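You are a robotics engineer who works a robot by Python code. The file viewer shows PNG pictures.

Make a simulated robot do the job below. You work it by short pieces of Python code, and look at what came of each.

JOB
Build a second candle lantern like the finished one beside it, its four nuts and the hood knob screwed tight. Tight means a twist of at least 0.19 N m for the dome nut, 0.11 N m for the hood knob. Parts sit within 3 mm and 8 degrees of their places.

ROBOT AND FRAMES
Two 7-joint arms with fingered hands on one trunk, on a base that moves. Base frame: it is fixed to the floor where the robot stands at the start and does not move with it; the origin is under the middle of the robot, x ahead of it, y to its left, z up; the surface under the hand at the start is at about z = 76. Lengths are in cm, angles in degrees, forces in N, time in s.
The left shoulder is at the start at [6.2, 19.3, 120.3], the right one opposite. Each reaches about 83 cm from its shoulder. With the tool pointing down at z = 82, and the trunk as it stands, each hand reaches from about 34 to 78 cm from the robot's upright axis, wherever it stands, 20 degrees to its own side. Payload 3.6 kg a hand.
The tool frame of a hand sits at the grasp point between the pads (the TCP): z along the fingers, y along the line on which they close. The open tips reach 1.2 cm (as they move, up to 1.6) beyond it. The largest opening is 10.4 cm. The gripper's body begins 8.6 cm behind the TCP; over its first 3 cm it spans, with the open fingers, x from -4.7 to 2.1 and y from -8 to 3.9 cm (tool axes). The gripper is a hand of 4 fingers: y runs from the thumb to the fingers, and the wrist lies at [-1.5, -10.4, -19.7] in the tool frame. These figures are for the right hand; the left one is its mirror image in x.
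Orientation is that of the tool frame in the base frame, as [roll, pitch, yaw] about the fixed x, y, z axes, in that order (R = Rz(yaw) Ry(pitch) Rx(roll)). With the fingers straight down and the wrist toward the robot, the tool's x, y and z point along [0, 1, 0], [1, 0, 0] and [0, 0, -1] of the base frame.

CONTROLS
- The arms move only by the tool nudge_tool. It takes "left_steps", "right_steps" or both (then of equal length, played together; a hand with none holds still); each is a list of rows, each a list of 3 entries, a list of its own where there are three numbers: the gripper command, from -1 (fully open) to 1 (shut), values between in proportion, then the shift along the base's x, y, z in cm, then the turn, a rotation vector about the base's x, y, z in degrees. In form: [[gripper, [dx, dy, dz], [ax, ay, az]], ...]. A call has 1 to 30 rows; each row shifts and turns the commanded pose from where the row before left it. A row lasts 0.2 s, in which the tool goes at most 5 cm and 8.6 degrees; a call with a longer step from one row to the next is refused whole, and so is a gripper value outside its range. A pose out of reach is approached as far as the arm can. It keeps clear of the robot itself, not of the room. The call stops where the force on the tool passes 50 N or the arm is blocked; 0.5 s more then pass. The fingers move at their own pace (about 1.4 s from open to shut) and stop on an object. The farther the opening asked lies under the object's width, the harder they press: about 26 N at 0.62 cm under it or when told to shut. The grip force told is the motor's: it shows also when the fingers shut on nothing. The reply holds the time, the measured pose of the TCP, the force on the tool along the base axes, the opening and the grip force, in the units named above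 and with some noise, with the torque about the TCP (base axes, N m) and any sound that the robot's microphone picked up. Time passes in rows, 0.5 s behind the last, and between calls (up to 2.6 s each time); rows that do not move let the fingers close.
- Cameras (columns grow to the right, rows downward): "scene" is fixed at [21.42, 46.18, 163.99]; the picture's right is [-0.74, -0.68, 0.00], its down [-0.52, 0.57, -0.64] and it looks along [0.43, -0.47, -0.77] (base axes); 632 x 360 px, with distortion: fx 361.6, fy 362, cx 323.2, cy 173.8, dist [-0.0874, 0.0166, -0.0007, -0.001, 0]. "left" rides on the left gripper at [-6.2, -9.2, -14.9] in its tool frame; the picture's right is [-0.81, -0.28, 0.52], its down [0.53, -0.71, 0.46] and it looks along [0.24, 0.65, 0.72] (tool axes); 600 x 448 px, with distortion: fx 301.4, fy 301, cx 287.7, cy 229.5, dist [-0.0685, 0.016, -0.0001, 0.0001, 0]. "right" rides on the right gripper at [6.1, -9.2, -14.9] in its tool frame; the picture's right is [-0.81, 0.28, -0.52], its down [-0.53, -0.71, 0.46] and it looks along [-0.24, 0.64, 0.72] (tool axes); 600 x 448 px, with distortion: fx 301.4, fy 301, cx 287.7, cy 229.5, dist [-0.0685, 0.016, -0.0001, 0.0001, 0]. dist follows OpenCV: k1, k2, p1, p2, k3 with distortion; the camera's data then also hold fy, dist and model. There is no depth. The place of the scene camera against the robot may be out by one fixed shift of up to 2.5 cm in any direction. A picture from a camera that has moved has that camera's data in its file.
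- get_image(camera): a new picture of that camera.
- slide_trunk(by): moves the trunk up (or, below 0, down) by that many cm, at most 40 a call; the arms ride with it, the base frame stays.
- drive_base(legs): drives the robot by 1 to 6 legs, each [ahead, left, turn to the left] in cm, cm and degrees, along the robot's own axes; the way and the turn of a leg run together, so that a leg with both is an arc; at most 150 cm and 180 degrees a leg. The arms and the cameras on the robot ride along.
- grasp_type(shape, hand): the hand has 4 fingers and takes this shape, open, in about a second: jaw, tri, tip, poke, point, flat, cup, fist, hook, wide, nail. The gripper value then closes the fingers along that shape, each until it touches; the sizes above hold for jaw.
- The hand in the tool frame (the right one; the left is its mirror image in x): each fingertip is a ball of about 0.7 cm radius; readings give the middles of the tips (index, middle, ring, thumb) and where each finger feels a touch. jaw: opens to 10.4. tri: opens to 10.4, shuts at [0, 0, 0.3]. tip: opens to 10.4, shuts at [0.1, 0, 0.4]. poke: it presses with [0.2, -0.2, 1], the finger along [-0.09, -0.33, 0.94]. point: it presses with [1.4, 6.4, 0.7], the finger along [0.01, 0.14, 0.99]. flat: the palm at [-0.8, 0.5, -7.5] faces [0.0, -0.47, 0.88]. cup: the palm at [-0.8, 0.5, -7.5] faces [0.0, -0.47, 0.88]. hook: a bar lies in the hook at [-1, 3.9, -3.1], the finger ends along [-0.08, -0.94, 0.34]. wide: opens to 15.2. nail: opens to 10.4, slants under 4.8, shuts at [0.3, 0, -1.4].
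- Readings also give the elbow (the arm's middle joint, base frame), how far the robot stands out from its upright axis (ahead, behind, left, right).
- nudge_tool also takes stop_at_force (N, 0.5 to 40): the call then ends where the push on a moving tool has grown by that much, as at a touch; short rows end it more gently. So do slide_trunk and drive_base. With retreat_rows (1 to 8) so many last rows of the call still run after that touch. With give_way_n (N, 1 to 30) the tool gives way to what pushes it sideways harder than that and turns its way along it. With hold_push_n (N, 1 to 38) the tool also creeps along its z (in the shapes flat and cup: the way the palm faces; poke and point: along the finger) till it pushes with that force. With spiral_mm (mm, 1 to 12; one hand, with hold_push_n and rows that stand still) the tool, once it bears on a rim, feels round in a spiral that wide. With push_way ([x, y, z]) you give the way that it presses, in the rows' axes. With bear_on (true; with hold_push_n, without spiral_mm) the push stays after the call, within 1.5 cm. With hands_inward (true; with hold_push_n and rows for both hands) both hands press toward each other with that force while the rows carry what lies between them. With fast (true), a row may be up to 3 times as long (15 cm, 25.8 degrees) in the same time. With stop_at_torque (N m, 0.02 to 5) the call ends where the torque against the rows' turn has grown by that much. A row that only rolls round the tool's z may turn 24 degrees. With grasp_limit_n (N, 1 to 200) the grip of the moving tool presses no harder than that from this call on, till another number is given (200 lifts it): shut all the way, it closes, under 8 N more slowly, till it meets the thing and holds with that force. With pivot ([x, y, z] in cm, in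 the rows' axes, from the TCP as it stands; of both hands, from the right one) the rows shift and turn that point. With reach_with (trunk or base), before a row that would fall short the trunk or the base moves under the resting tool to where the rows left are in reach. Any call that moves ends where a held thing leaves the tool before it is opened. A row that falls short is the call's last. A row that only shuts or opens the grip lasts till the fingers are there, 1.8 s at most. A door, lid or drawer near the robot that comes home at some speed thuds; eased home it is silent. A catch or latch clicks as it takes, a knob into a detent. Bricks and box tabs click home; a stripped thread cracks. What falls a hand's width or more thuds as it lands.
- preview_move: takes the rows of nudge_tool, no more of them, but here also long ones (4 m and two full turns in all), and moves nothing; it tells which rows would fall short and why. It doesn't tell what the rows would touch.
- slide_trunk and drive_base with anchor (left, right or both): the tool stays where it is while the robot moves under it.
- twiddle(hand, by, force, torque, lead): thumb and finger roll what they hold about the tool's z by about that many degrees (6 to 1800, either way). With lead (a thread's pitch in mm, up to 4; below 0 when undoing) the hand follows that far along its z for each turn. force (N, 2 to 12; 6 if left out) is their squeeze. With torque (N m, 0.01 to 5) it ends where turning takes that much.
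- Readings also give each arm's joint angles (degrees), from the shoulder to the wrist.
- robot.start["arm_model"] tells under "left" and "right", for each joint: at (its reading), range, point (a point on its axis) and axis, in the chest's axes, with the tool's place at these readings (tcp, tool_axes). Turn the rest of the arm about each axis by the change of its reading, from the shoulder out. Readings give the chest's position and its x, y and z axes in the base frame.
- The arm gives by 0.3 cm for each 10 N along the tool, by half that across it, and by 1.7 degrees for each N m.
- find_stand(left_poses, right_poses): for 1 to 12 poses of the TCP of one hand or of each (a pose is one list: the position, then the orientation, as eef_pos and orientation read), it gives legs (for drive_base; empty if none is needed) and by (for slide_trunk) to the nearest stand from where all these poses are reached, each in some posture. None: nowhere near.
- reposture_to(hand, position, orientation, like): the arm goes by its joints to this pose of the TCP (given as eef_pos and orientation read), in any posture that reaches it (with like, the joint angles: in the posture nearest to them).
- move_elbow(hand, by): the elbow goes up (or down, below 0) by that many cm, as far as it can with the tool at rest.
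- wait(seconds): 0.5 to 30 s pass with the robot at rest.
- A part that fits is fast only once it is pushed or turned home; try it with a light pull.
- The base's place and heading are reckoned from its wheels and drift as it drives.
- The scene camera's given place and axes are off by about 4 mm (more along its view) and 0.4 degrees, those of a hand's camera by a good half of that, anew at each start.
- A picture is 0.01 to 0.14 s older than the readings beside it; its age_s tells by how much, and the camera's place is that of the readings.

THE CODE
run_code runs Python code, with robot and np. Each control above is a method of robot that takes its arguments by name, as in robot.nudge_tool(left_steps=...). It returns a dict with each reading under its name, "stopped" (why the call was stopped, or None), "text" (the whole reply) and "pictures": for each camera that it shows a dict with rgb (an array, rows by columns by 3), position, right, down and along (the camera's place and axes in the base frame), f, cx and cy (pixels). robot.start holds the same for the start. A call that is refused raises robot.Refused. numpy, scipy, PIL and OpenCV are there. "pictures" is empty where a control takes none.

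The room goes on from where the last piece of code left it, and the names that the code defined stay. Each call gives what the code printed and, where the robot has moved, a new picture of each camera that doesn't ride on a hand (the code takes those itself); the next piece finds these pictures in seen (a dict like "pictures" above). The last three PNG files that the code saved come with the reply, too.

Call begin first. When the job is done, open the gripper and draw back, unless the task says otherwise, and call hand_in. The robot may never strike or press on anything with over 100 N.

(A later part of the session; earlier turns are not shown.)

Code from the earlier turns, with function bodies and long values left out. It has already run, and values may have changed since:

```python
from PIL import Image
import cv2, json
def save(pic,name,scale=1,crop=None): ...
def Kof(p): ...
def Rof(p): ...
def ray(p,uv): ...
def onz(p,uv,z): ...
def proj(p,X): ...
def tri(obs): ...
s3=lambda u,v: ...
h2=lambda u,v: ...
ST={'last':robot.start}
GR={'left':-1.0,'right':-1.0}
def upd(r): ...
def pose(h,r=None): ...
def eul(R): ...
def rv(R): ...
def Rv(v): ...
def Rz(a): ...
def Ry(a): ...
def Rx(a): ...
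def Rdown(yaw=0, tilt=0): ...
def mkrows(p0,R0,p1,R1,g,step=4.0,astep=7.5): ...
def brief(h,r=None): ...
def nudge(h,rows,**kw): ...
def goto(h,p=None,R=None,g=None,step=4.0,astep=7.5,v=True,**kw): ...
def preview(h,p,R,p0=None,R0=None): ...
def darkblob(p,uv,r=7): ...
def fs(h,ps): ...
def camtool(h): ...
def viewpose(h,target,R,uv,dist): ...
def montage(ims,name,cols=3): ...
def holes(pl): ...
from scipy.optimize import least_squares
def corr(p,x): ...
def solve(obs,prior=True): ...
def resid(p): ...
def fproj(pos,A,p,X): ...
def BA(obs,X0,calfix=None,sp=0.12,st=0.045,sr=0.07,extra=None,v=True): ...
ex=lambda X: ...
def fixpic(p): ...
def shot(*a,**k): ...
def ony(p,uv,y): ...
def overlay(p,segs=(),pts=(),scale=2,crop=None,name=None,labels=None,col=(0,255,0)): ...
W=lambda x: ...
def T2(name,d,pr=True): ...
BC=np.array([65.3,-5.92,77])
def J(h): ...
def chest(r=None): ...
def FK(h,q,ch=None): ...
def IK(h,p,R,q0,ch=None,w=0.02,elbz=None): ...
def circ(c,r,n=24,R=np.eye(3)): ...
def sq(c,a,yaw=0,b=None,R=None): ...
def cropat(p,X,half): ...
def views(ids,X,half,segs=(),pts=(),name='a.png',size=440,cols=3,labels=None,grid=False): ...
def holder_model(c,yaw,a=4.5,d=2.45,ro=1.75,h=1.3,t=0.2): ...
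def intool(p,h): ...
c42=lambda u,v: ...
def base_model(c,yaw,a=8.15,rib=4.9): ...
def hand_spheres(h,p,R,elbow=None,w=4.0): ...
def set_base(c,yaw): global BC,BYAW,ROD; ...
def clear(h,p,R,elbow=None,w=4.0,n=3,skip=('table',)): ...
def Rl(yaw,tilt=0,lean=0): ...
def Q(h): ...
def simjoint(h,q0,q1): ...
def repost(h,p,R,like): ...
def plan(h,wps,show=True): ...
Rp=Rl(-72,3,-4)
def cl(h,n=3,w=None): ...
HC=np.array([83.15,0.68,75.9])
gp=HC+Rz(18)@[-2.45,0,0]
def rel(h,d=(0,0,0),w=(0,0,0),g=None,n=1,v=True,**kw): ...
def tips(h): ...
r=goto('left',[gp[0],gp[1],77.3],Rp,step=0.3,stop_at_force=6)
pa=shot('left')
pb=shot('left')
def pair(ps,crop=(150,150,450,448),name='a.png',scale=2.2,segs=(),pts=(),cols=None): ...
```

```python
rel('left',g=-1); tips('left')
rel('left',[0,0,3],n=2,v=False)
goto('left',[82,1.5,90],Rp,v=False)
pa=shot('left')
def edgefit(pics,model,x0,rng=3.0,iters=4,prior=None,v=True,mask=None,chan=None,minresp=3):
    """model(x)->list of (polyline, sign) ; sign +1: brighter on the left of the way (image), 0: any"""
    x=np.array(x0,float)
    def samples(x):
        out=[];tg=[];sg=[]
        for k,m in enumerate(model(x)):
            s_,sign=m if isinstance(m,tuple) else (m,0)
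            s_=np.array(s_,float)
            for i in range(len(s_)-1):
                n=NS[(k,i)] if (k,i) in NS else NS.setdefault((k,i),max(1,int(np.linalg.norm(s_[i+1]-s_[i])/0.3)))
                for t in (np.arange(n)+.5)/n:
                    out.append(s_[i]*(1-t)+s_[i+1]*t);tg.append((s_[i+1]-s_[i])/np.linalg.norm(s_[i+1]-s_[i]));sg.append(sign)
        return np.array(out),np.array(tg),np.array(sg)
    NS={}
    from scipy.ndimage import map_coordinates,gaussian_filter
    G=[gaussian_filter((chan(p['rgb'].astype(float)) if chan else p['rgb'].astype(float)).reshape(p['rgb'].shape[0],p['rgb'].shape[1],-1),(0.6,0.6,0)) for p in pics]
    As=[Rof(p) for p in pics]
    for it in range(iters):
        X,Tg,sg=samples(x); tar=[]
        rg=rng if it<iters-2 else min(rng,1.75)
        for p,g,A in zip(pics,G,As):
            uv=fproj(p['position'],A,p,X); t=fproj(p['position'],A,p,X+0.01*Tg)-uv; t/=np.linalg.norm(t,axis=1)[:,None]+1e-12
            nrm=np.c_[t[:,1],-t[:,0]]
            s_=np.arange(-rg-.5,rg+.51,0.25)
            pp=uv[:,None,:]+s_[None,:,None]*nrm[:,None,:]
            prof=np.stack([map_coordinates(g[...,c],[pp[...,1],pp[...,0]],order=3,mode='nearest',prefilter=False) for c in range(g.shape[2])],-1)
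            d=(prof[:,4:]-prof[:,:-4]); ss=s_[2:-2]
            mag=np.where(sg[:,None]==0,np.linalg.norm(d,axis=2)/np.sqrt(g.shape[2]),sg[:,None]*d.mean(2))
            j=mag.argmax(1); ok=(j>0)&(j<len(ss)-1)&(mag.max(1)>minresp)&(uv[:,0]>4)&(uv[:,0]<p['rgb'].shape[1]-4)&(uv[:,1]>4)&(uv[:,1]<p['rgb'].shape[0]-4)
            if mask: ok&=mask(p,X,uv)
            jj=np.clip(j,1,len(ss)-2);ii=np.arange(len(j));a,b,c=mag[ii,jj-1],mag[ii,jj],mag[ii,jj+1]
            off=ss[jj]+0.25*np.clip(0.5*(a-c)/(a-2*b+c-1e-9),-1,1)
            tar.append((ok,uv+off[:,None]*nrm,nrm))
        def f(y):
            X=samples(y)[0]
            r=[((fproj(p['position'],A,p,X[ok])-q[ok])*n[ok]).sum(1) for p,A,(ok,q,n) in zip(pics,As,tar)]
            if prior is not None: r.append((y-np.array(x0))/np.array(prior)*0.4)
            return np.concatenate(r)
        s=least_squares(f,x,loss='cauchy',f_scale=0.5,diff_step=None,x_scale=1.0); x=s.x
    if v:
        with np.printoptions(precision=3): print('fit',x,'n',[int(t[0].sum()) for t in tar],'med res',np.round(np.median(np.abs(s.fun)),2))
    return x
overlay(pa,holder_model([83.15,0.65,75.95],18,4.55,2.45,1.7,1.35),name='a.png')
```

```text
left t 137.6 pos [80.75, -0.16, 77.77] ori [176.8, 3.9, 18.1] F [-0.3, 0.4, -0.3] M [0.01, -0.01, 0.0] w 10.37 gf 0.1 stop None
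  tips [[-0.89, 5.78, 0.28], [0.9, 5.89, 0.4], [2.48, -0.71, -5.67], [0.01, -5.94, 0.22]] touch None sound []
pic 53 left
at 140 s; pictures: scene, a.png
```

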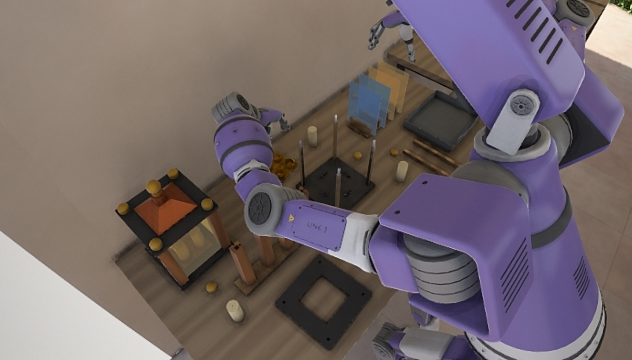

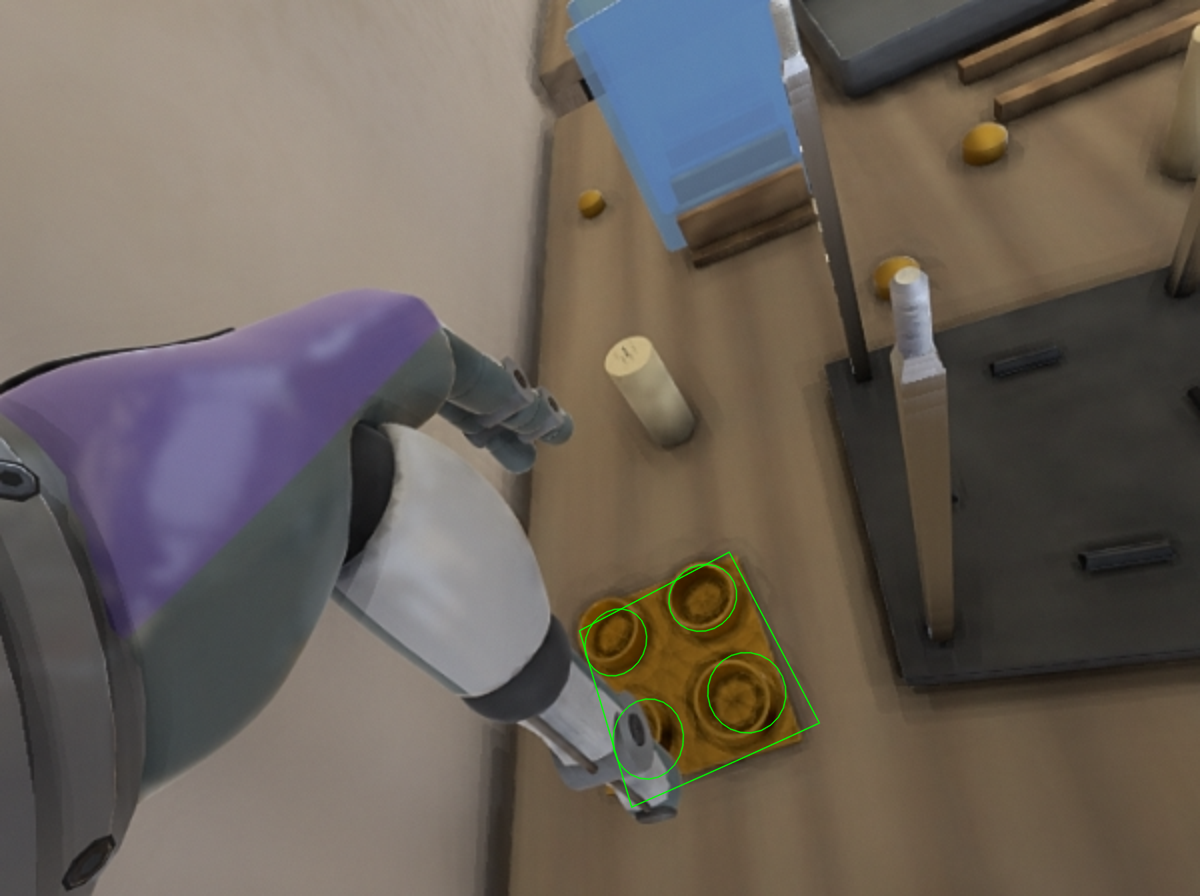

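```python
pts_=[onz(pa,h2(*uv),76.2) for uv in [(737,553),(803,739),(610,793)]]; print(pts_)
yel=lambda a:(a[...,0]-a[...,2])/(a.sum(-1)+30)*300
def handmask(p,X,uv):
    poly=np.array([(0,190),(115,162),(180,142),(225,150),(290,205),(290,250),(280,300),(330,350),(348,395),(335,418),(270,400),(225,355),(165,305),(60,410),(40,448),(0,448)],np.float32)
    if p['cam']=='right': poly=np.c_[575.4-poly[:,0],poly[:,1]].astype(np.float32); poly[poly[:,0]>570,0]=600
    return np.array([cv2.pointPolygonTest(poly,(float(u),float(v)),False)<0 for u,v in uv])
x=edgefit([pa],lambda x:[sq([x[0],x[1],76.2],4.55,x[2])],[83.5,0.4,10],rng=5,chan=yel,mask=handmask,iters=5)
HC=np.array([x[0],x[1],75.95]);HY=x[2]
views([pa],HC,70,holder_model(HC,HY,4.55,2.45,1.7,1.35),size=600)
Rp=Rl(HY-90,2,-3); gp=HC+Rz(HY)@[-2.45,0,0]
goto('left',[gp[0],gp[1],80],Rp,step=2); cl('left')
goto('left',[gp[0],gp[1],77.45],Rp,step=0.5,stop_at_force=4); cl('left')
pb=shot('left'); pair([pb],name='b.png',segs=holder_model(HC,HY,4.55,2.45,1.7,1.35),pts=[pose('left')[0]+pose('left')[1]@t for t in np.array(ST['last']['left_fingertips'])],scale=3)
```

```text
[array([79.81, -4.89, 76.2 ]), array([78.17,  4.17, 76.2 ]), array([87.09,  5.8 , 76.2 ])]
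fit [83.57   0.612 10.298] n [66] med res 0.31
left t 141.5 pos [81.12, 0.32, 80.13] ori [177.8, 3.1, 10.4] F [-0.4, -0.2, -0.3] M [-0.02, -0.01, -0.04] w 10.38 gf 0.1 stop None
  clear [('fore-posts', 3.8), ('knuck-wall', 5.9), ('drum-wall', 6.2)]
  J [85.3, 2.0, -46.3, 26.6, 79.5, -66.9, -72.7] elbow [54.26, 18.43, 106.8]
left t 142.6 pos [81.18, 0.31, 78.62] ori [177.8, 3.1, 10.4] F [-0.3, 1.0, -0.5] M [0.01, 0.01, -0.01] w 10.38 gf 0.0 stop None
  ERR 1.18 0.3
  clear [('fore-posts', 3.8), ('knuck-wall', 5.8), ('drum-wall', 6.1)]
  J [88.7, -3.0, -44.5, 12.5, 81.0, -65.0, -81.4] elbow [55.0, 15.65, 108.16]
pic 54 left
at 143 s; pictures: scene, a.png, b.png
```

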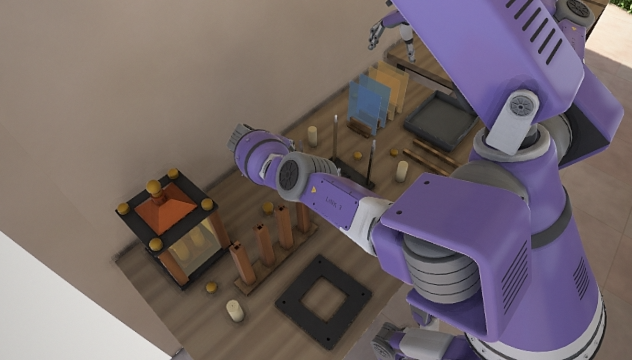

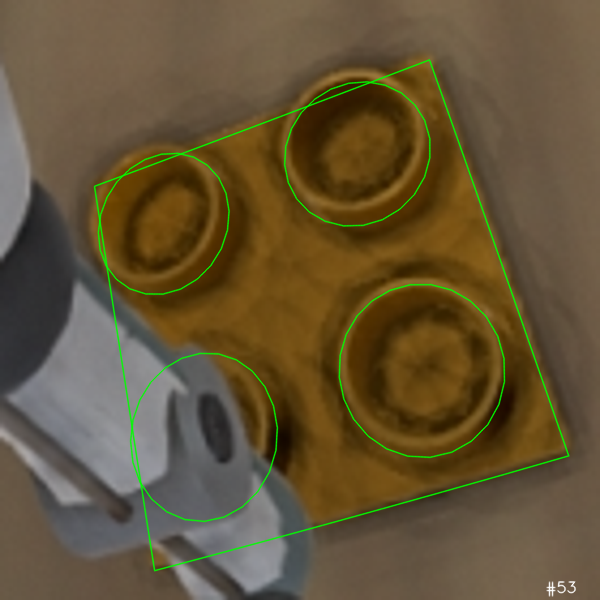

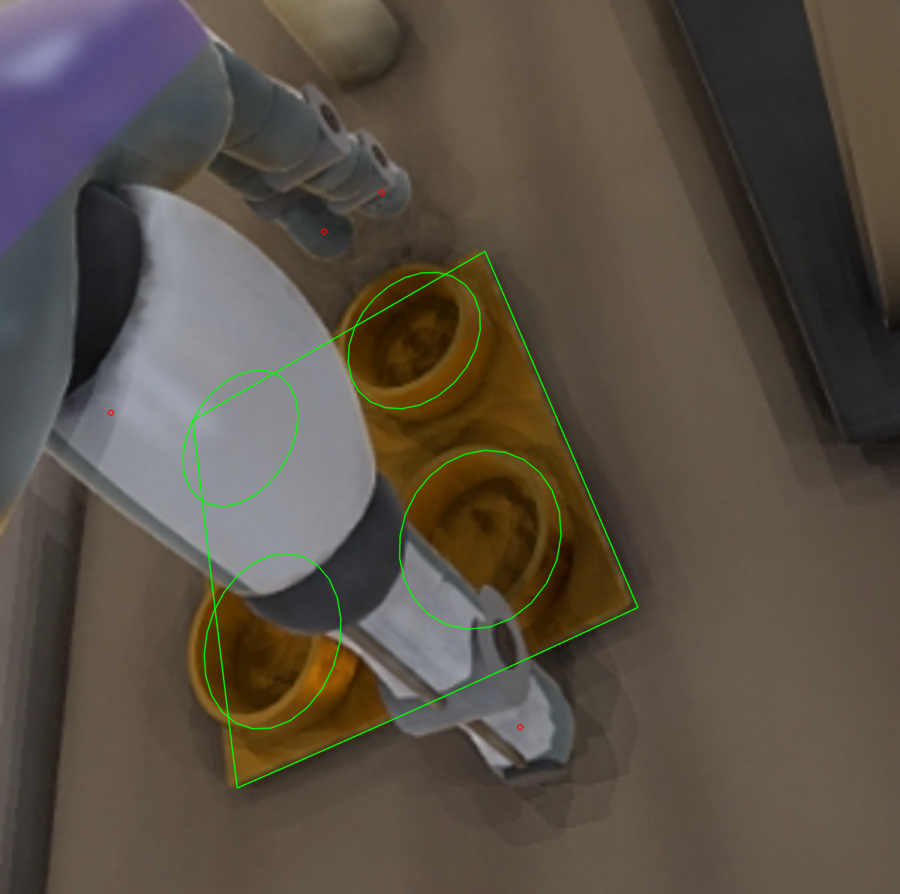

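```python
r=upd(robot.slide_trunk(by=-2.5,anchor='left')); brief('left'); cl('left'); print(r['chest position'])
goto('left',[gp[0],gp[1],77.5],Rp,step=0.4,stop_at_force=4); cl('left')
goto('left',[gp[0],gp[1],77.5],Rp)
rel('left',g=1,grasp_limit_n=7); tips('left')
rel('left',g=1,n=3,grasp_limit_n=24); tips('left')
rel('left',g=1,n=3); tips('left')
pa=shot('left'); pair([pa],name='a.png',segs=holder_model(HC,HY,4.55,2.45,1.7,1.65),scale=3)
```

```text
left t 144.6 pos [81.16, 0.33, 78.62] ori [177.9, 3.1, 10.5] F [-0.4, 0.4, -0.6] M [0.01, 0.04, 0.04] w 10.38 gf 0.1 stop None
  clear [('fore-posts', 1.8), ('knuck-wall', 5.9), ('fore-model', 5.9)]
  J [86.5, 6.7, -52.0, 37.1, 82.8, -66.6, -65.8] elbow [54.76, 20.44, 103.16]
[25.13, 0.15, 118.66]
left t 145.7 pos [81.2, 0.09, 77.46] ori [178.0, 2.9, 10.3] F [1.2, -0.8, -0.7] M [0.04, -0.02, 0.01] w 10.38 gf 0.1 stop None
  clear [('fore-posts', 1.2), ('knuck-table', 5.4), ('palm-table', 5.6)]
  J [86.5, 5.1, -51.7, 33.5, 82.9, -65.7, -68.7] elbow [54.54, 19.75, 102.87]
left t 146.2 pos [81.11, 0.18, 77.44] ori [178.0, 2.9, 10.3] F [-0.3, -0.4, 0.4] M [-0.02, 0.03, 0.03] w 10.38 gf 0.2 stop None
left t 147.9 pos [81.11, 0.17, 77.44] ori [178.0, 2.9, 10.3] F [0.2, 0.9, -0.3] M [0.02, -0.01, 0.04] w 7.73 gf 7.3 stop None
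  tips [[-0.99, 4.4, 0.38], [0.96, 4.58, 0.42], [2.51, -0.68, -5.94], [0.03, -4.66, 0.32]] touch [[-0.76, 3.83, 0.33], [0.71, 4.12, 0.42], None, [0.11, -4.09, 0.26]] sound []
left t 148.7 pos [81.1, 0.17, 77.42] ori [178.2, 2.9, 10.3] F [-1.3, 0.4, 0.2] M [0.12, 0.0, 0.03] w 7.06 gf 23.9 stop None
  tips [[-0.85, 4.12, 0.38], [0.89, 4.45, 0.38], [2.45, -0.54, -6.48], [0.0, -4.34, 0.36]] touch [[-0.71, 3.81, 0.34], [0.79, 3.96, 0.28], None, [0.06, -3.92, 0.42]] sound []
left t 149.4 pos [81.1, 0.17, 77.42] ori [178.2, 2.9, 10.3] F [-0.5, -0.6, 0.1] M [0.05, 0.07, 0.04] w 7.06 gf 23.7 stop None
  tips [[-0.85, 4.12, 0.38], [0.89, 4.45, 0.38], [2.45, -0.54, -6.48], [0.0, -4.34, 0.36]] touch [[-0.67, 3.76, 0.4], [0.77, 4.0, 0.44], None, [0.07, -3.91, 0.44]] sound []
pic 55 left
at 150 s; pictures: scene, a.png
```

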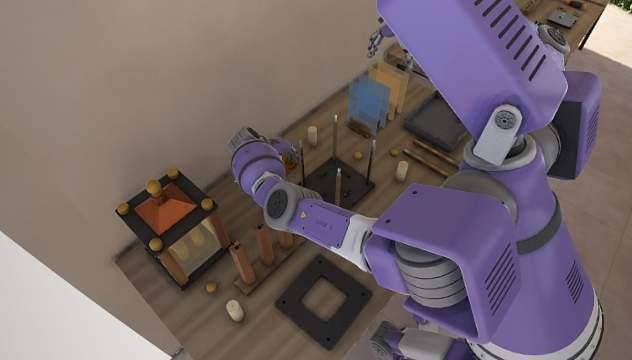

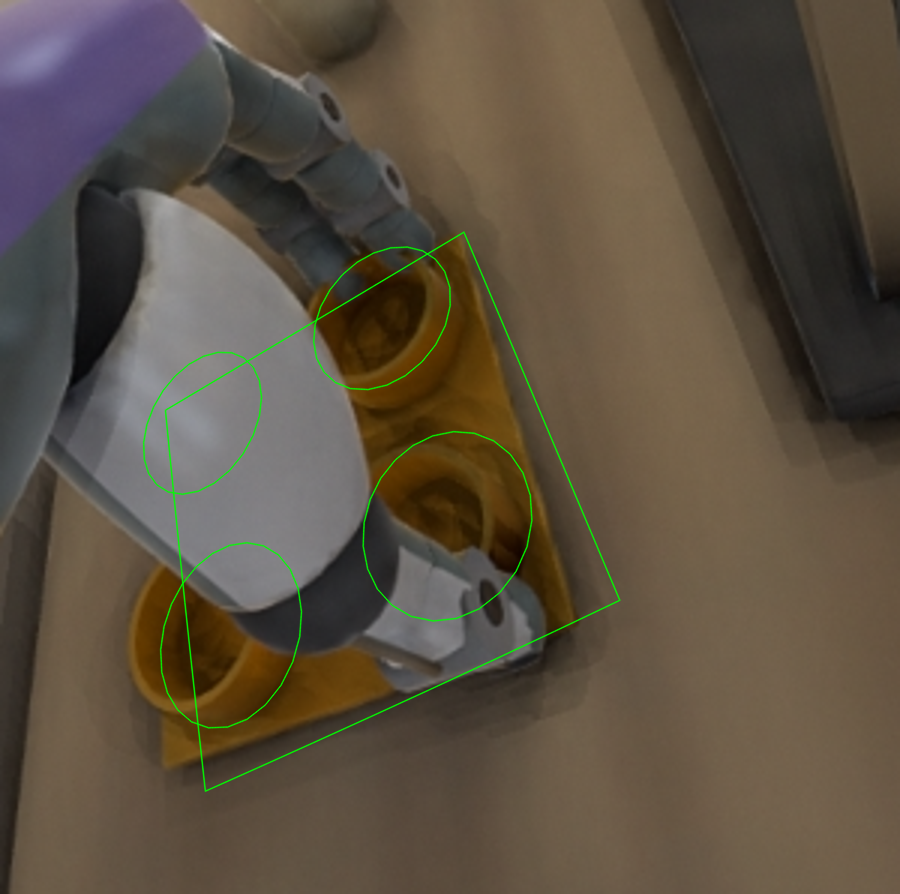

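```python
def holder6(x,cups=((-1,1),(-1,-1),(1,1)),plate=True):
    R=Rz(x[3])@Rv([x[4],x[5],0]); c=np.array(x[:3]); s=[sq(c+R@[0,0,0.25],4.55,R=R)] if plate else []
    for i,j in cups: s.append(circ(c+R@[i*2.45,j*2.45,1.65],1.7,R=R))
    return s
c3=lambda u,v:((u+.5)/3-.5+150,(v+.5)/3-.5+150)
def fitpts(p,loc,uvs,x0,prior):
    def f(x):
        R=Rz(x[3])@Rv([x[4],x[5],0]); return np.r_[(proj(p,np.array(loc)@R.T+x[:3])-np.array(uvs)).ravel(),(x-x0)/prior]
    s=least_squares(f,x0); print(s.x,s.fun[:-6]); return s.x
x0=np.r_[HC,HY,0,0]
x=fitpts(pa,[[-4.55,-4.55,.25],[-4.55,4.55,.25],[4.55,4.55,.25],[-2.45,-2.45,1.65]],[c3(460,236),c3(580,630),c3(165,765),c3(377,322)],x0,np.array([5,5,5,50,50,50]))
pair([pa],name='a.png',segs=holder6(x),scale=3)
tp,tR=pose('left'); R=Rz(x[3])@Rv([x[4],x[5],0])
for j in (-1,1): print(tR.T@(x[:3]+R@[-2.45,2.45*j,1.1]-tp))
```

```text
[84.17  0.33 75.86  5.   -3.36 -3.87] [ 0.5   0.67  0.65  0.14  0.05 -0.41 -1.27 -0.35]
[0.34 2.52 0.55]
[ 0.81 -2.36  0.66]
at 150 s; pictures: a.png
```

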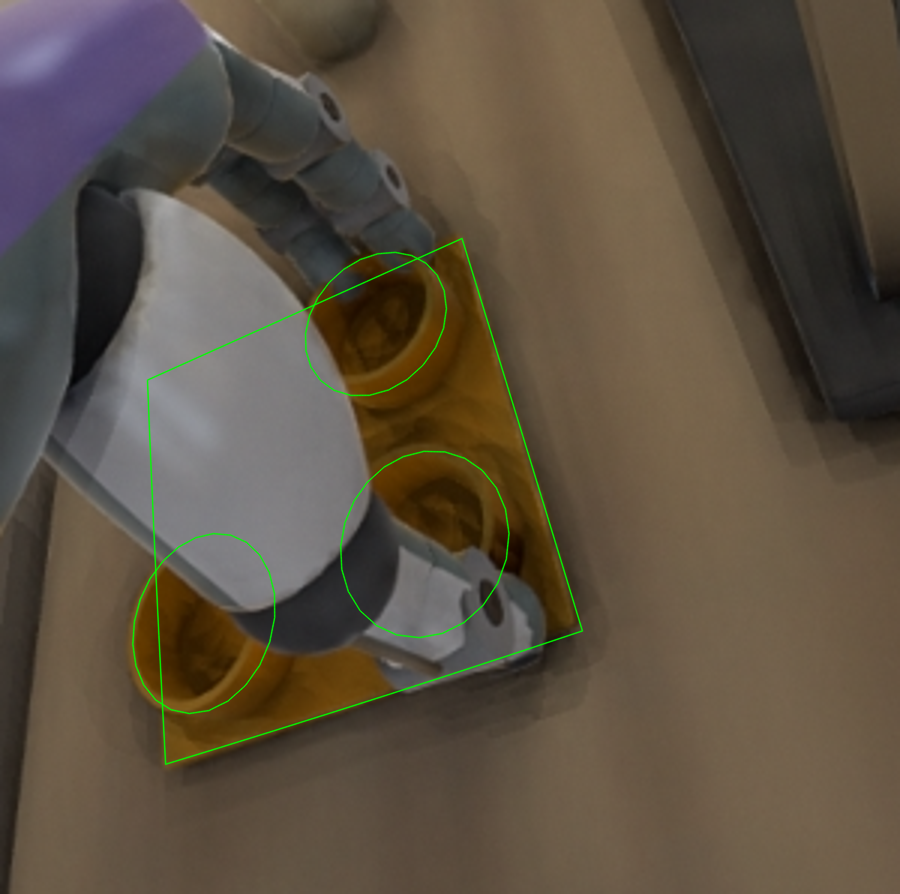

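```python
rel('left',[0,0,3],n=6); tips('left')
pb=shot('left'); upd(robot.wait(seconds=2)); brief('left'); pc=shot('left')
pair([pa,pb,pc],scale=1.6)
```

```text
left t 151.5 pos [81.2, 0.15, 80.58] ori [178.1, 3.2, 10.3] F [0.0, -0.6, -3.1] M [0.02, 0.12, 0.01] w 7.01 gf 24.5 stop None
  tips [[-0.93, 4.09, 0.53], [0.89, 4.45, 0.38], [2.45, -0.54, -6.48], [0.05, -4.34, 0.32]] touch [[-0.67, 3.7, 0.4], [0.83, 4.02, 0.43], None, [0.2, -3.81, 0.31]] sound []
pic 56 left
left t 154.0 pos [81.2, 0.15, 80.56] ori [178.1, 3.2, 10.3] F [-0.3, -0.5, -3.0] M [0.0, 0.06, 0.02] w 6.92 gf 24.2 stop None
pic 57 left
at 155 s; pictures: scene, a.png
```

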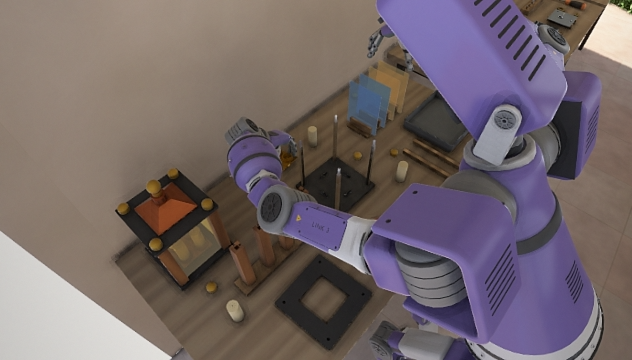

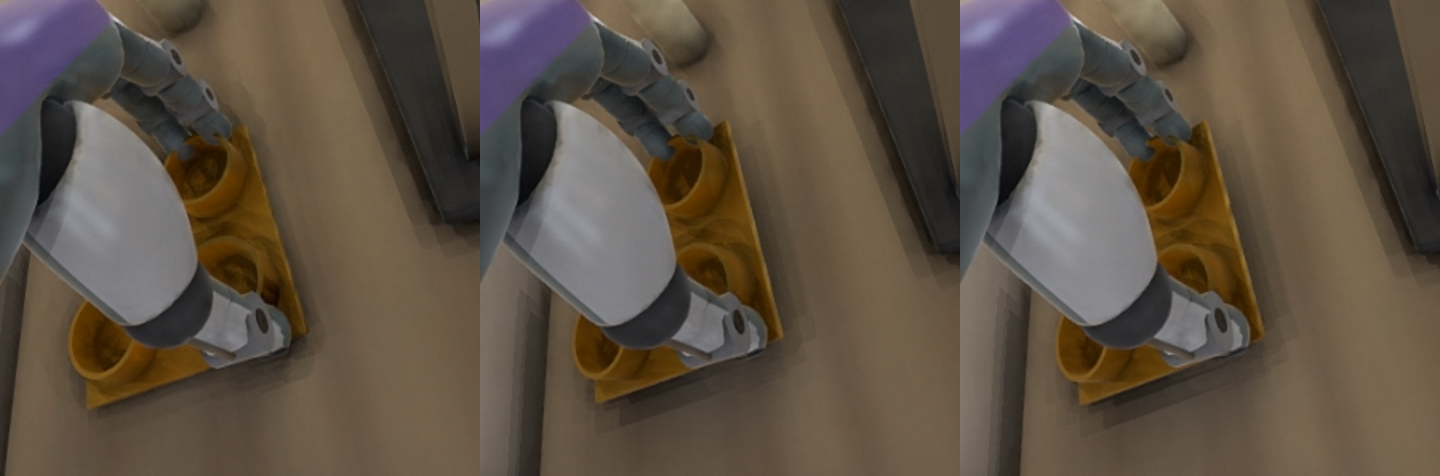

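```python
Rp2=Rl(-64,2,-3)
goto('left',[80.8,-0.3,80.6],Rp2,astep=4,v=False)
r=goto('left',[80.8,-0.3,77.6],Rp2,step=0.4,stop_at_force=6); tips('left')
rel('left',g=-1); 
rel('left',[0,0,3],n=2,v=False)
goto('left',[84,4,90],Rp2,v=False)
r=upd(robot.grasp_type(shape='jaw',hand='left'))
pa=shot('left','a.png')
```

```text
left t 157.8 pos [80.89, -0.28, 77.74] ori [177.9, 2.6, 25.7] F [-0.4, 0.0, -0.7] M [0.1, -0.01, 0.02] w 6.9 gf 23.9 stop None
  tips [[-0.79, 4.03, 0.37], [0.89, 4.45, 0.38], [2.45, -0.54, -6.48], [0.06, -4.31, 0.33]] touch [[-0.58, 3.71, 0.43], [0.84, 3.99, 0.36], None, [0.06, -3.71, 0.37]] sound []
left t 159.2 pos [80.86, -0.28, 77.7] ori [178.3, 3.4, 25.9] F [-0.2, -0.4, -0.5] M [-0.04, -0.01, 0.02] w 9.71 gf 0.1 stop None
pic 58 left
at 163 s; pictures: scene, a.png
```

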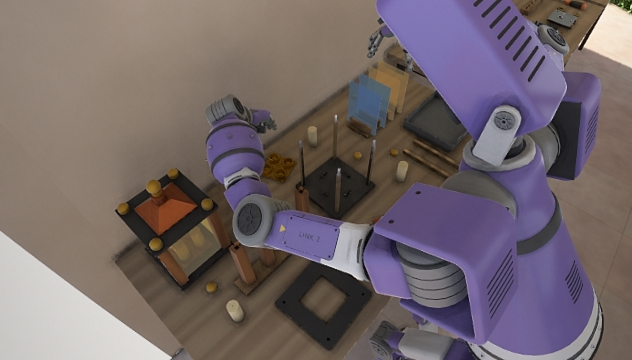

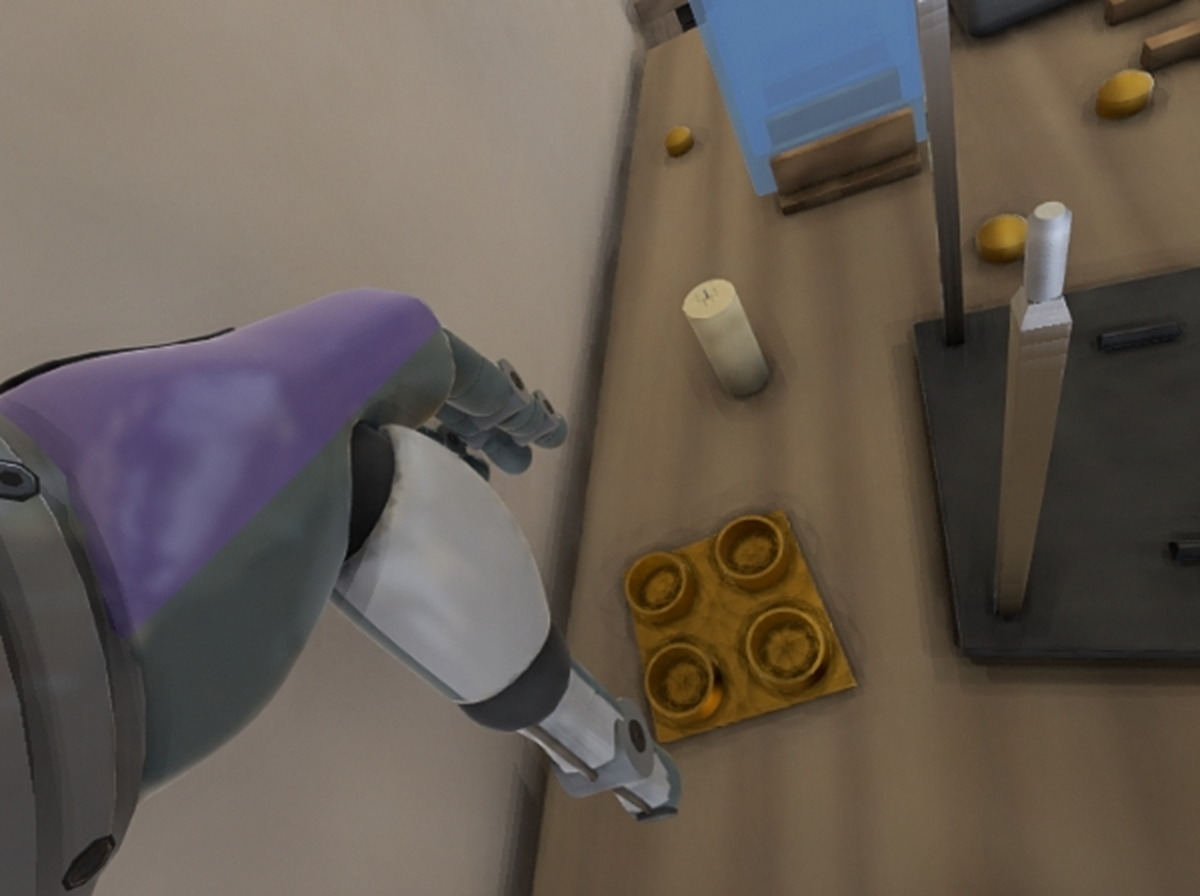

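```python
cs=np.array([onz(pa,h2(*uv),76.2) for uv in [(783,510),(858,685),(658,744)]]); print(cs)
c0=(cs[0]+cs[2])/2; y0=np.degrees(np.arctan2(*(cs[2]-cs[1])[[1,0]]))
x=edgefit([pa],lambda x:[sq([x[0],x[1],76.2],4.55,x[2])],[c0[0],c0[1],y0],rng=4,chan=yel,mask=handmask,iters=5)
HC=np.array([x[0],x[1],75.95]);HY=x[2]
views([pa],HC,75,holder_model(HC,HY,4.55,2.45,1.7,1.65),size=600)
Rp=Rl(HY-90,1.5,-4); gp=HC+Rz(HY)@[-1.7,0,0]
goto('left',[gp[0],gp[1],81],Rp,step=2); cl('left')
if clear('left',*pose('left'),np.array(ST['last']['left_elbow']))[0][1]<2.5:
    upd(robot.move_elbow(hand='left',by=3)); cl('left')
```

```text
[[80.81 -5.03 76.2 ]
 [77.95  3.59 76.2 ]
 [86.79  6.44 76.2 ]]
fit [83.793  0.737 17.596] n [92] med res 0.4
left t 164.4 pos [82.18, 0.24, 81.07] ori [178.7, 3.8, 17.6] F [-0.1, 0.5, 0.1] M [0.0, 0.03, 0.01] w 9.84 gf 0.1 stop None
  clear [('fore-posts', 2.9), ('knuck-wall', 4.5), ('palm-wall', 5.3)]
  J [86.8, 8.9, -51.1, 44.6, 78.3, -66.2, -53.0] elbow [54.87, 21.82, 103.4]
at 164 s; pictures: scene, a.png
```

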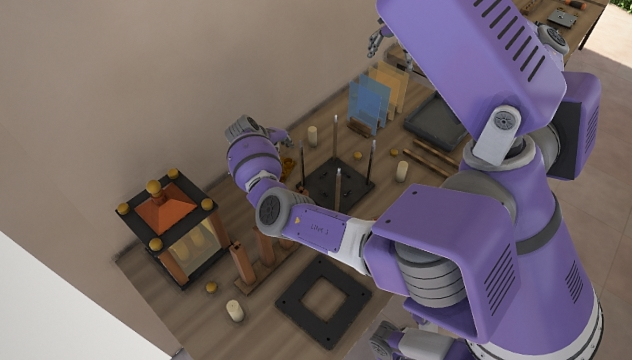

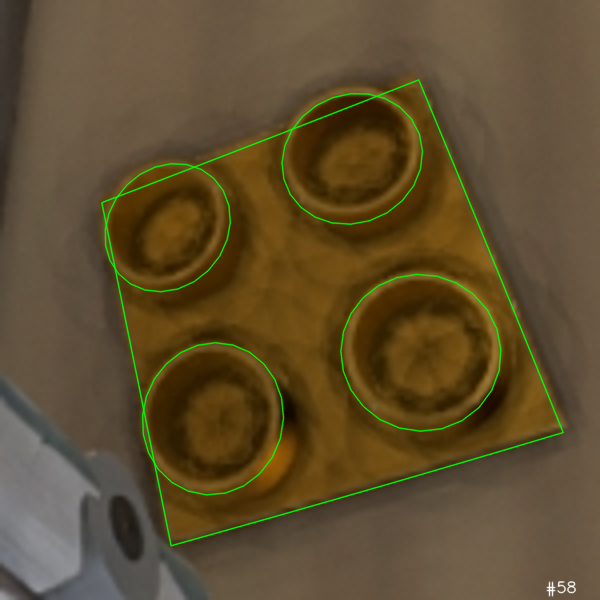

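```python
upd(robot.move_elbow(hand='left',by=2)); cl('left')
goto('left',[gp[0],gp[1],77.45],Rp,step=0.5,stop_at_force=4); cl('left')
goto('left',[gp[0],gp[1],77.42],Rp)
rel('left',g=1,grasp_limit_n=7); tips('left')
p1=shot('left')
rel('left',g=1,n=4,grasp_limit_n=18); tips('left')
p2=shot('left'); pair([p1,p2],name='a.png',segs=holder_model(HC,HY,4.55,2.45,1.7,1.65))
```

```text
clear [('fore-posts', 3.7), ('knuck-wall', 4.5), ('palm-wall', 5.3)]
  J [90.9, 11.3, -64.7, 44.0, 90.8, -60.7, -52.8] elbow [55.23, 22.84, 104.99]
left t 167.5 pos [82.19, 0.27, 77.76] ori [178.5, 4.2, 17.5] F [-0.1, 0.2, -1.0] M [-0.01, 0.04, -0.01] w 9.84 gf 0.0 stop None
  clear [('fore-posts', 2.0), ('knuck-wall', 4.5), ('palm-wall', 5.3)]
  J [89.1, 7.1, -62.9, 34.0, 91.7, -59.3, -60.7] elbow [55.1, 20.39, 104.16]
left t 168.2 pos [82.08, 0.24, 77.17] ori [178.6, 4.3, 17.7] F [-0.2, -0.3, 0.6] M [0.01, 0.02, -0.01] w 9.84 gf 0.1 stop None
left t 169.7 pos [82.2, 0.12, 77.33] ori [178.6, 4.3, 17.5] F [1.3, -1.4, 1.2] M [-0.04, -0.04, -0.03] w 7.95 gf 7.2 stop None
  tips [[-0.6, 4.61, 0.39], [1.13, 4.38, 0.33], [2.76, 3.97, 0.01], [-0.01, -5.09, 0.33]] touch [[-0.68, 3.95, 0.46], [1.17, 4.44, 1.05], [2.99, 3.47, -0.05], [-0.03, -4.83, 0.89]] sound []
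pic 59 left
left t 171.2 pos [82.22, 0.15, 77.31] ori [178.6, 4.2, 17.3] F [1.8, -1.9, 2.2] M [0.05, 0.03, -0.08] w 7.68 gf 17.6 stop None
  tips [[-0.57, 4.42, 0.41], [1.14, 4.27, 0.4], [2.75, 3.81, -0.03], [-0.01, -4.64, 0.35]] touch [[-0.7, 4.0, 0.36], [1.14, 4.31, 1.19], [3.07, 3.4, -0.06], [-0.15, -4.35, 0.44]] sound []
pic 60 left
at 172 s; pictures: scene, a.png
```

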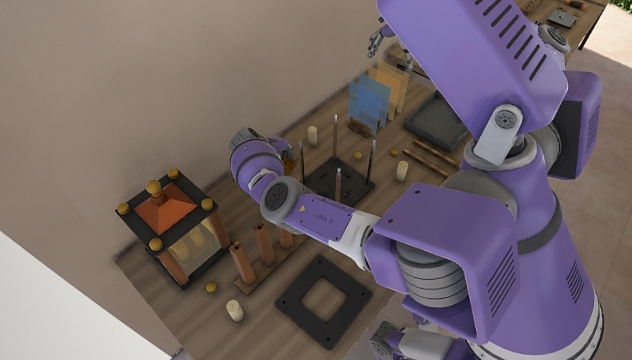

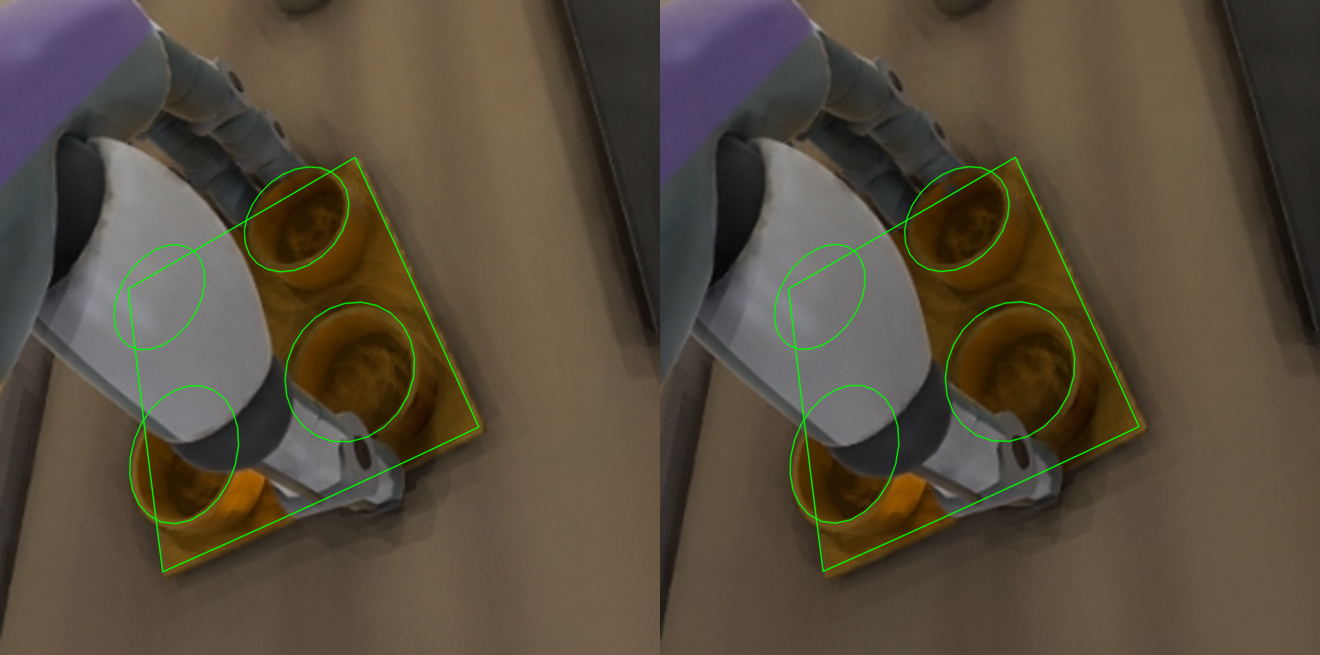

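```python
rel('left',[0,0,3],n=6); tips('left')
pb=shot('left'); upd(robot.wait(seconds=2)); brief('left'); pc=shot('left'); tips('left')
pair([p2,pb,pc],scale=1.6)
```

```text
left t 173.3 pos [82.04, 0.23, 79.56] ori [178.7, 4.1, 17.5] F [-0.4, -0.2, -0.4] M [-0.02, -0.01, 0.0] w 2.22 gf 18.5 stop stopped in row 6 (left hand): the held thing left the tool; the commanded pose is now the measured one
  tips [[-0.46, 0.95, -0.02], [1.08, 1.19, 0.14], [2.66, 2.85, 0.01], [-0.26, -0.26, -0.33]] touch None sound []
pic 61 left
left t 176.0 pos [82.04, 0.23, 79.54] ori [178.7, 4.1, 17.5] F [-0.5, 0.4, -0.5] M [0.0, -0.03, -0.02] w 0.01 gf 18.1 stop None
pic 62 left
  tips [[-0.76, 0.57, 0.39], [0.97, 0.13, 0.31], [2.67, 0.38, 0.13], [0.05, -0.08, 0.04]] touch None sound []
at 176 s; pictures: scene, a.png
```

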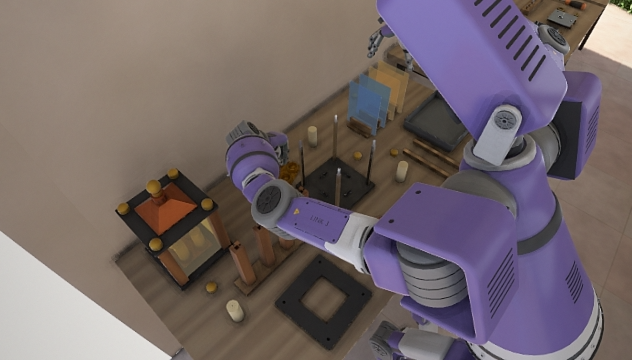

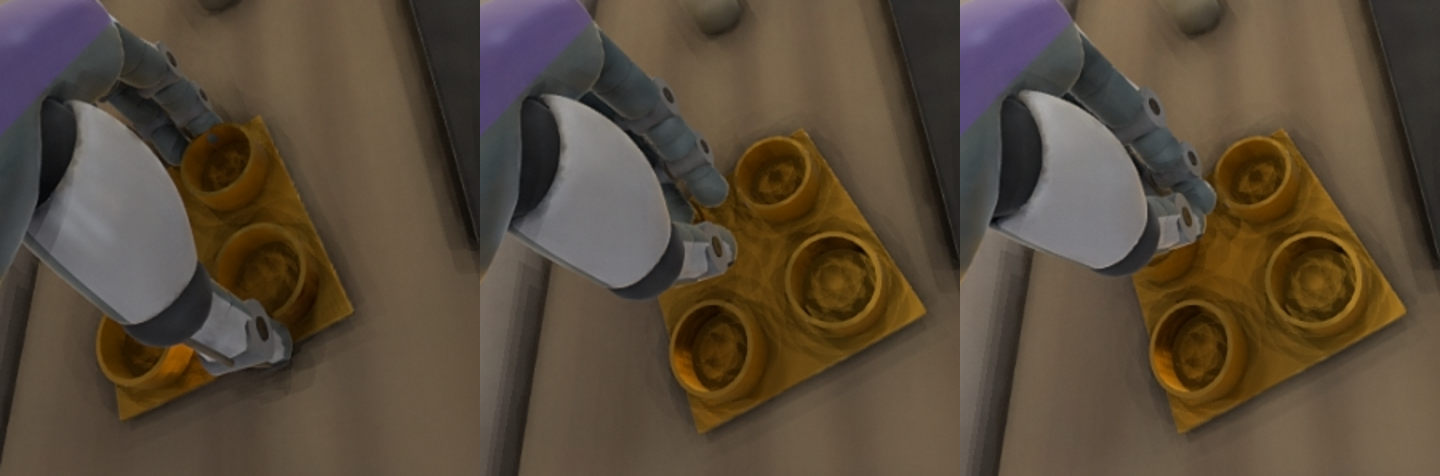

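```python
rel('left',[0,0,4],n=2,v=False)
goto('left',[84,4,90],Rp2,g=0,v=False)
r=upd(robot.grasp_type(shape='tip',hand='left')); GR['left']=-1
pa=shot('left','a.png')
for ry in (-45,-35,-25,-15,0,15,25,35,45):
    best=[]
    for lean in range(-45,46,5):
        c=clear('left',BC+[0,0,1.5],Rl(-1.6+ry,0,lean),w=4,n=1,skip=('table',))[0]
        best.append((lean,c[1]))
    print(ry,[b for b in best if b[1]>0.7])
```

```text
pic 63 left
-45 [(25, 1.8), (30, 2.7), (35, 2.0), (40, 1.3)]
-35 [(20, 1.9), (25, 2.9), (30, 2.1), (35, 1.3)]
-25 [(15, 2.1), (20, 2.6), (25, 1.6)]
-15 [(10, 2.1), (15, 2.3), (20, 1.3)]
0 [(0, 1.4), (5, 1.1)]
15 [(45, 0.8)]
25 [(35, 0.8), (40, 1.6), (45, 1.6)]
35 [(30, 1.5), (35, 2.4), (40, 1.8), (45, 1.3)]
45 [(25, 1.8), (30, 2.7), (35, 2.0), (40, 1.3)]
at 180 s; pictures: scene, a.png
```

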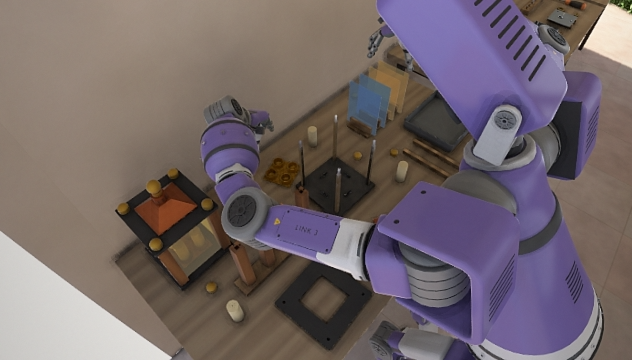

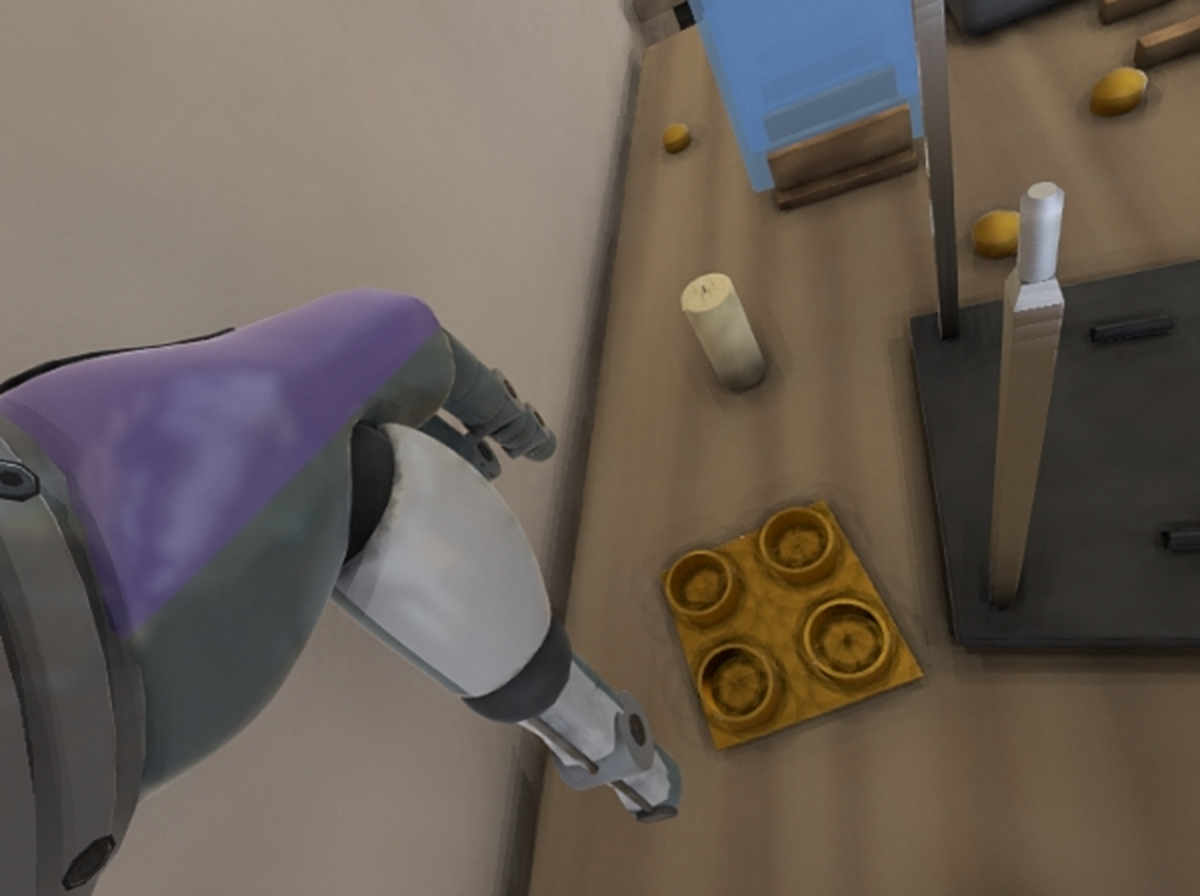

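```python
def goto(h,p=None,R=None,g=None,step=4.0,astep=7.5,v=True,fine=0,**kw):
    p0,R0=pose(h)
    p=p0 if p is None else np.array(p,float)
    if R is None:R=R0
    if g is None:g=GR[h]
    r=nudge(h,mkrows(p0,R0,p,R,g,step,astep),**kw)
    if not r['stopped']:
        r2=upd(robot.wait(seconds=0.5))
        for i in range(fine):
            p2,R2=pose(h)
            if np.linalg.norm(p2-p)<0.06 and np.linalg.norm(rv(R2@R.T))<0.25: break
            if np.linalg.norm(p2-p)>1: break
            r=nudge(h,mkrows(p2,R2,p,R,g,step,astep),**kw); upd(robot.wait(seconds=0.5))
            if r['stopped']: break
    p2,R2=pose(h)
    e=np.linalg.norm(p2-p); ea=np.linalg.norm(rv(R2@R.T))
    if v or r['stopped'] or e>0.6 or ea>2:
        brief(h)
        if e>0.6 or ea>2: print('  ERR',round(e,2),round(ea,1))
    return r
def fitholder(p,uvs):
    cs=np.array([onz(p,h2(*uv),76.2) for uv in uvs])
    c0=(cs[0]+cs[2])/2; y0=np.degrees(np.arctan2(*(cs[2]-cs[1])[[1,0]]))
    x=edgefit([p],lambda x:[sq([x[0],x[1],76.2],4.55,x[2])],[c0[0],c0[1],y0],rng=4,chan=yel,mask=handmask,iters=5)
    return np.array([x[0],x[1],75.95]),x[2]
HC,HY=fitholder(pa,[(824,500),(924,675),(718,750)])
for lean in (0,-10,-15,-20,-25,-30):
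    R=Rl(HY-45,0,lean); q,e1,e2,el=IK('left',HC+[0,0,1.4],R,Q('left'),w=0.005,elbz=106)
    print(lean,q,round(e1,2),el,clear('left',HC+[0,0,1.4],R,el,n=4))
R=Rl(-46.6,0,25); q,e1,e2,el=IK('left',BC+[0,0,1.5],R,Q('left'),w=0.005,elbz=108); print(q,e1,el,clear('left',BC+[0,0,1.5],R,el,n=4))
```

```text
fit [81.269  1.222 21.261] n [92] med res 0.27
0 [ 94.71  21.36 -92.82  74.17  44.94 -44.74  46.76] 0.0 [ 54.68  27.99 105.92] [('strut-rodFL', -0.4), ('cam-rodFL', 0.2), ('fore-posts', 0.2), ('drum-rodFL', 1.0)]
-10 [ 94.34  23.72 -92.2   71.26  58.46 -36.23  39.25] 0.0 [ 54.26  29.22 105.92] [('cam-rodFL', 0.2), ('fore-posts', 0.3), ('strut-rodFL', 0.9), ('drum-rodFL', 4.1)]
-15 [ 94.26  24.49 -92.51  69.14  67.77 -32.25  33.22] 0.0 [ 54.12  29.61 105.92] [('fore-posts', 0.3), ('cam-rodFL', 0.6), ('strut-rodFL', 2.0), ('knuck-table', 4.3)]
-20 [ 94.29  24.93 -93.29  66.55  79.56 -28.74  24.94] 0.0 [ 54.03  29.85 105.93] [('fore-posts', 0.1), ('cam-rodFL', 1.2), ('strut-rodFL', 3.4), ('fore-model', 3.4)]
-25 [ 94.41  25.02 -94.61  63.47  94.41 -26.12  13.89] 0.0 [ 54.01  29.9  105.93] [('fore-posts', -0.2), ('fore-model', 2.3), ('cam-rodFL', 2.4), ('knuck-table', 3.5)]
-30 [ 94.59  24.71 -96.49  59.84 112.19 -24.92   0.23] 0.0 [ 54.06  29.74 105.91] [('fore-posts', -0.5), ('fore-model', 1.4), ('knuck-table', 3.0), ('cam-rodFL', 3.7)]
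[ 101.27   12.61 -113.8   107.82   19.19  -72.96   63.29] 0.001145607764602257 [ 56.42  23.54 107.91] [('fore-rodNL', 1.0), ('drum-rodNL', 1.8), ('cuff-rodNL', 2.0), ('palm-rodNL', 3.1)]
at 180 s; pictures: none, as the robot has not moved
```

```python
Rp=Rl(HY-45,0,-24)
goto('left',[82,3,96],Rp2,g=-0.08,v=False); print(ST['last']['left_fingertips'])
r=upd(robot.slide_trunk(by=5.5,anchor='left')); print(r['chest position'])
goto('left',[HC[0],HC[1],94],Rp,astep=6); cl('left')
upd(robot.move_elbow(hand='left',by=6)); cl('left')
goto('left',[HC[0],HC[1],84],Rp,step=2.5); cl('left'); tips('left')
pa=shot('left','a.png')
```

```text
[[0.04, 3.33, 0.36], [0.76, -0.39, -4.69], [2.45, -0.65, -5.46], [-0.06, -3.45, 0.31]]
[23.32, 0.15, 124.32]
left t 185.1 pos [81.46, 1.13, 93.98] ori [-179.9, 23.9, 66.4] F [-0.9, -0.1, -0.2] M [0.0, -0.02, -0.04] w 5.72 gf 0.0 stop None
  clear [('knuck-wall', 4.5), ('thumb-rodFL', 4.7), ('palm-wall', 5.0)]
  J [83.9, 25.7, -65.3, 71.5, 73.7, -50.8, 20.7] elbow [51.77, 30.28, 111.54]
  clear [('knuck-wall', 4.5), ('thumb-rodFL', 4.7), ('palm-wall', 5.0)]
  J [97.5, 28.2, -90.4, 71.1, 89.9, -37.2, 23.1] elbow [53.2, 31.53, 117.0]
left t 188.0 pos [81.21, 1.09, 83.95] ori [-179.9, 23.9, 66.3] F [-1.1, -0.2, 0.2] M [0.0, 0.02, -0.01] w 5.72 gf 0.0 stop None
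  clear [('thumb-rodFL', 4.4), ('cam-rodFL', 4.7), ('knuck-wall', 4.8)]
  J [86.8, 22.2, -89.4, 57.8, 94.1, -30.1, 9.5] elbow [52.58, 28.43, 111.23]
  tips [[-0.01, 3.45, 0.38], [0.76, -0.39, -4.69], [2.45, -0.65, -5.46], [0.02, -3.6, 0.29]] touch None sound []
pic 64 left
at 188 s; pictures: scene, a.png
```

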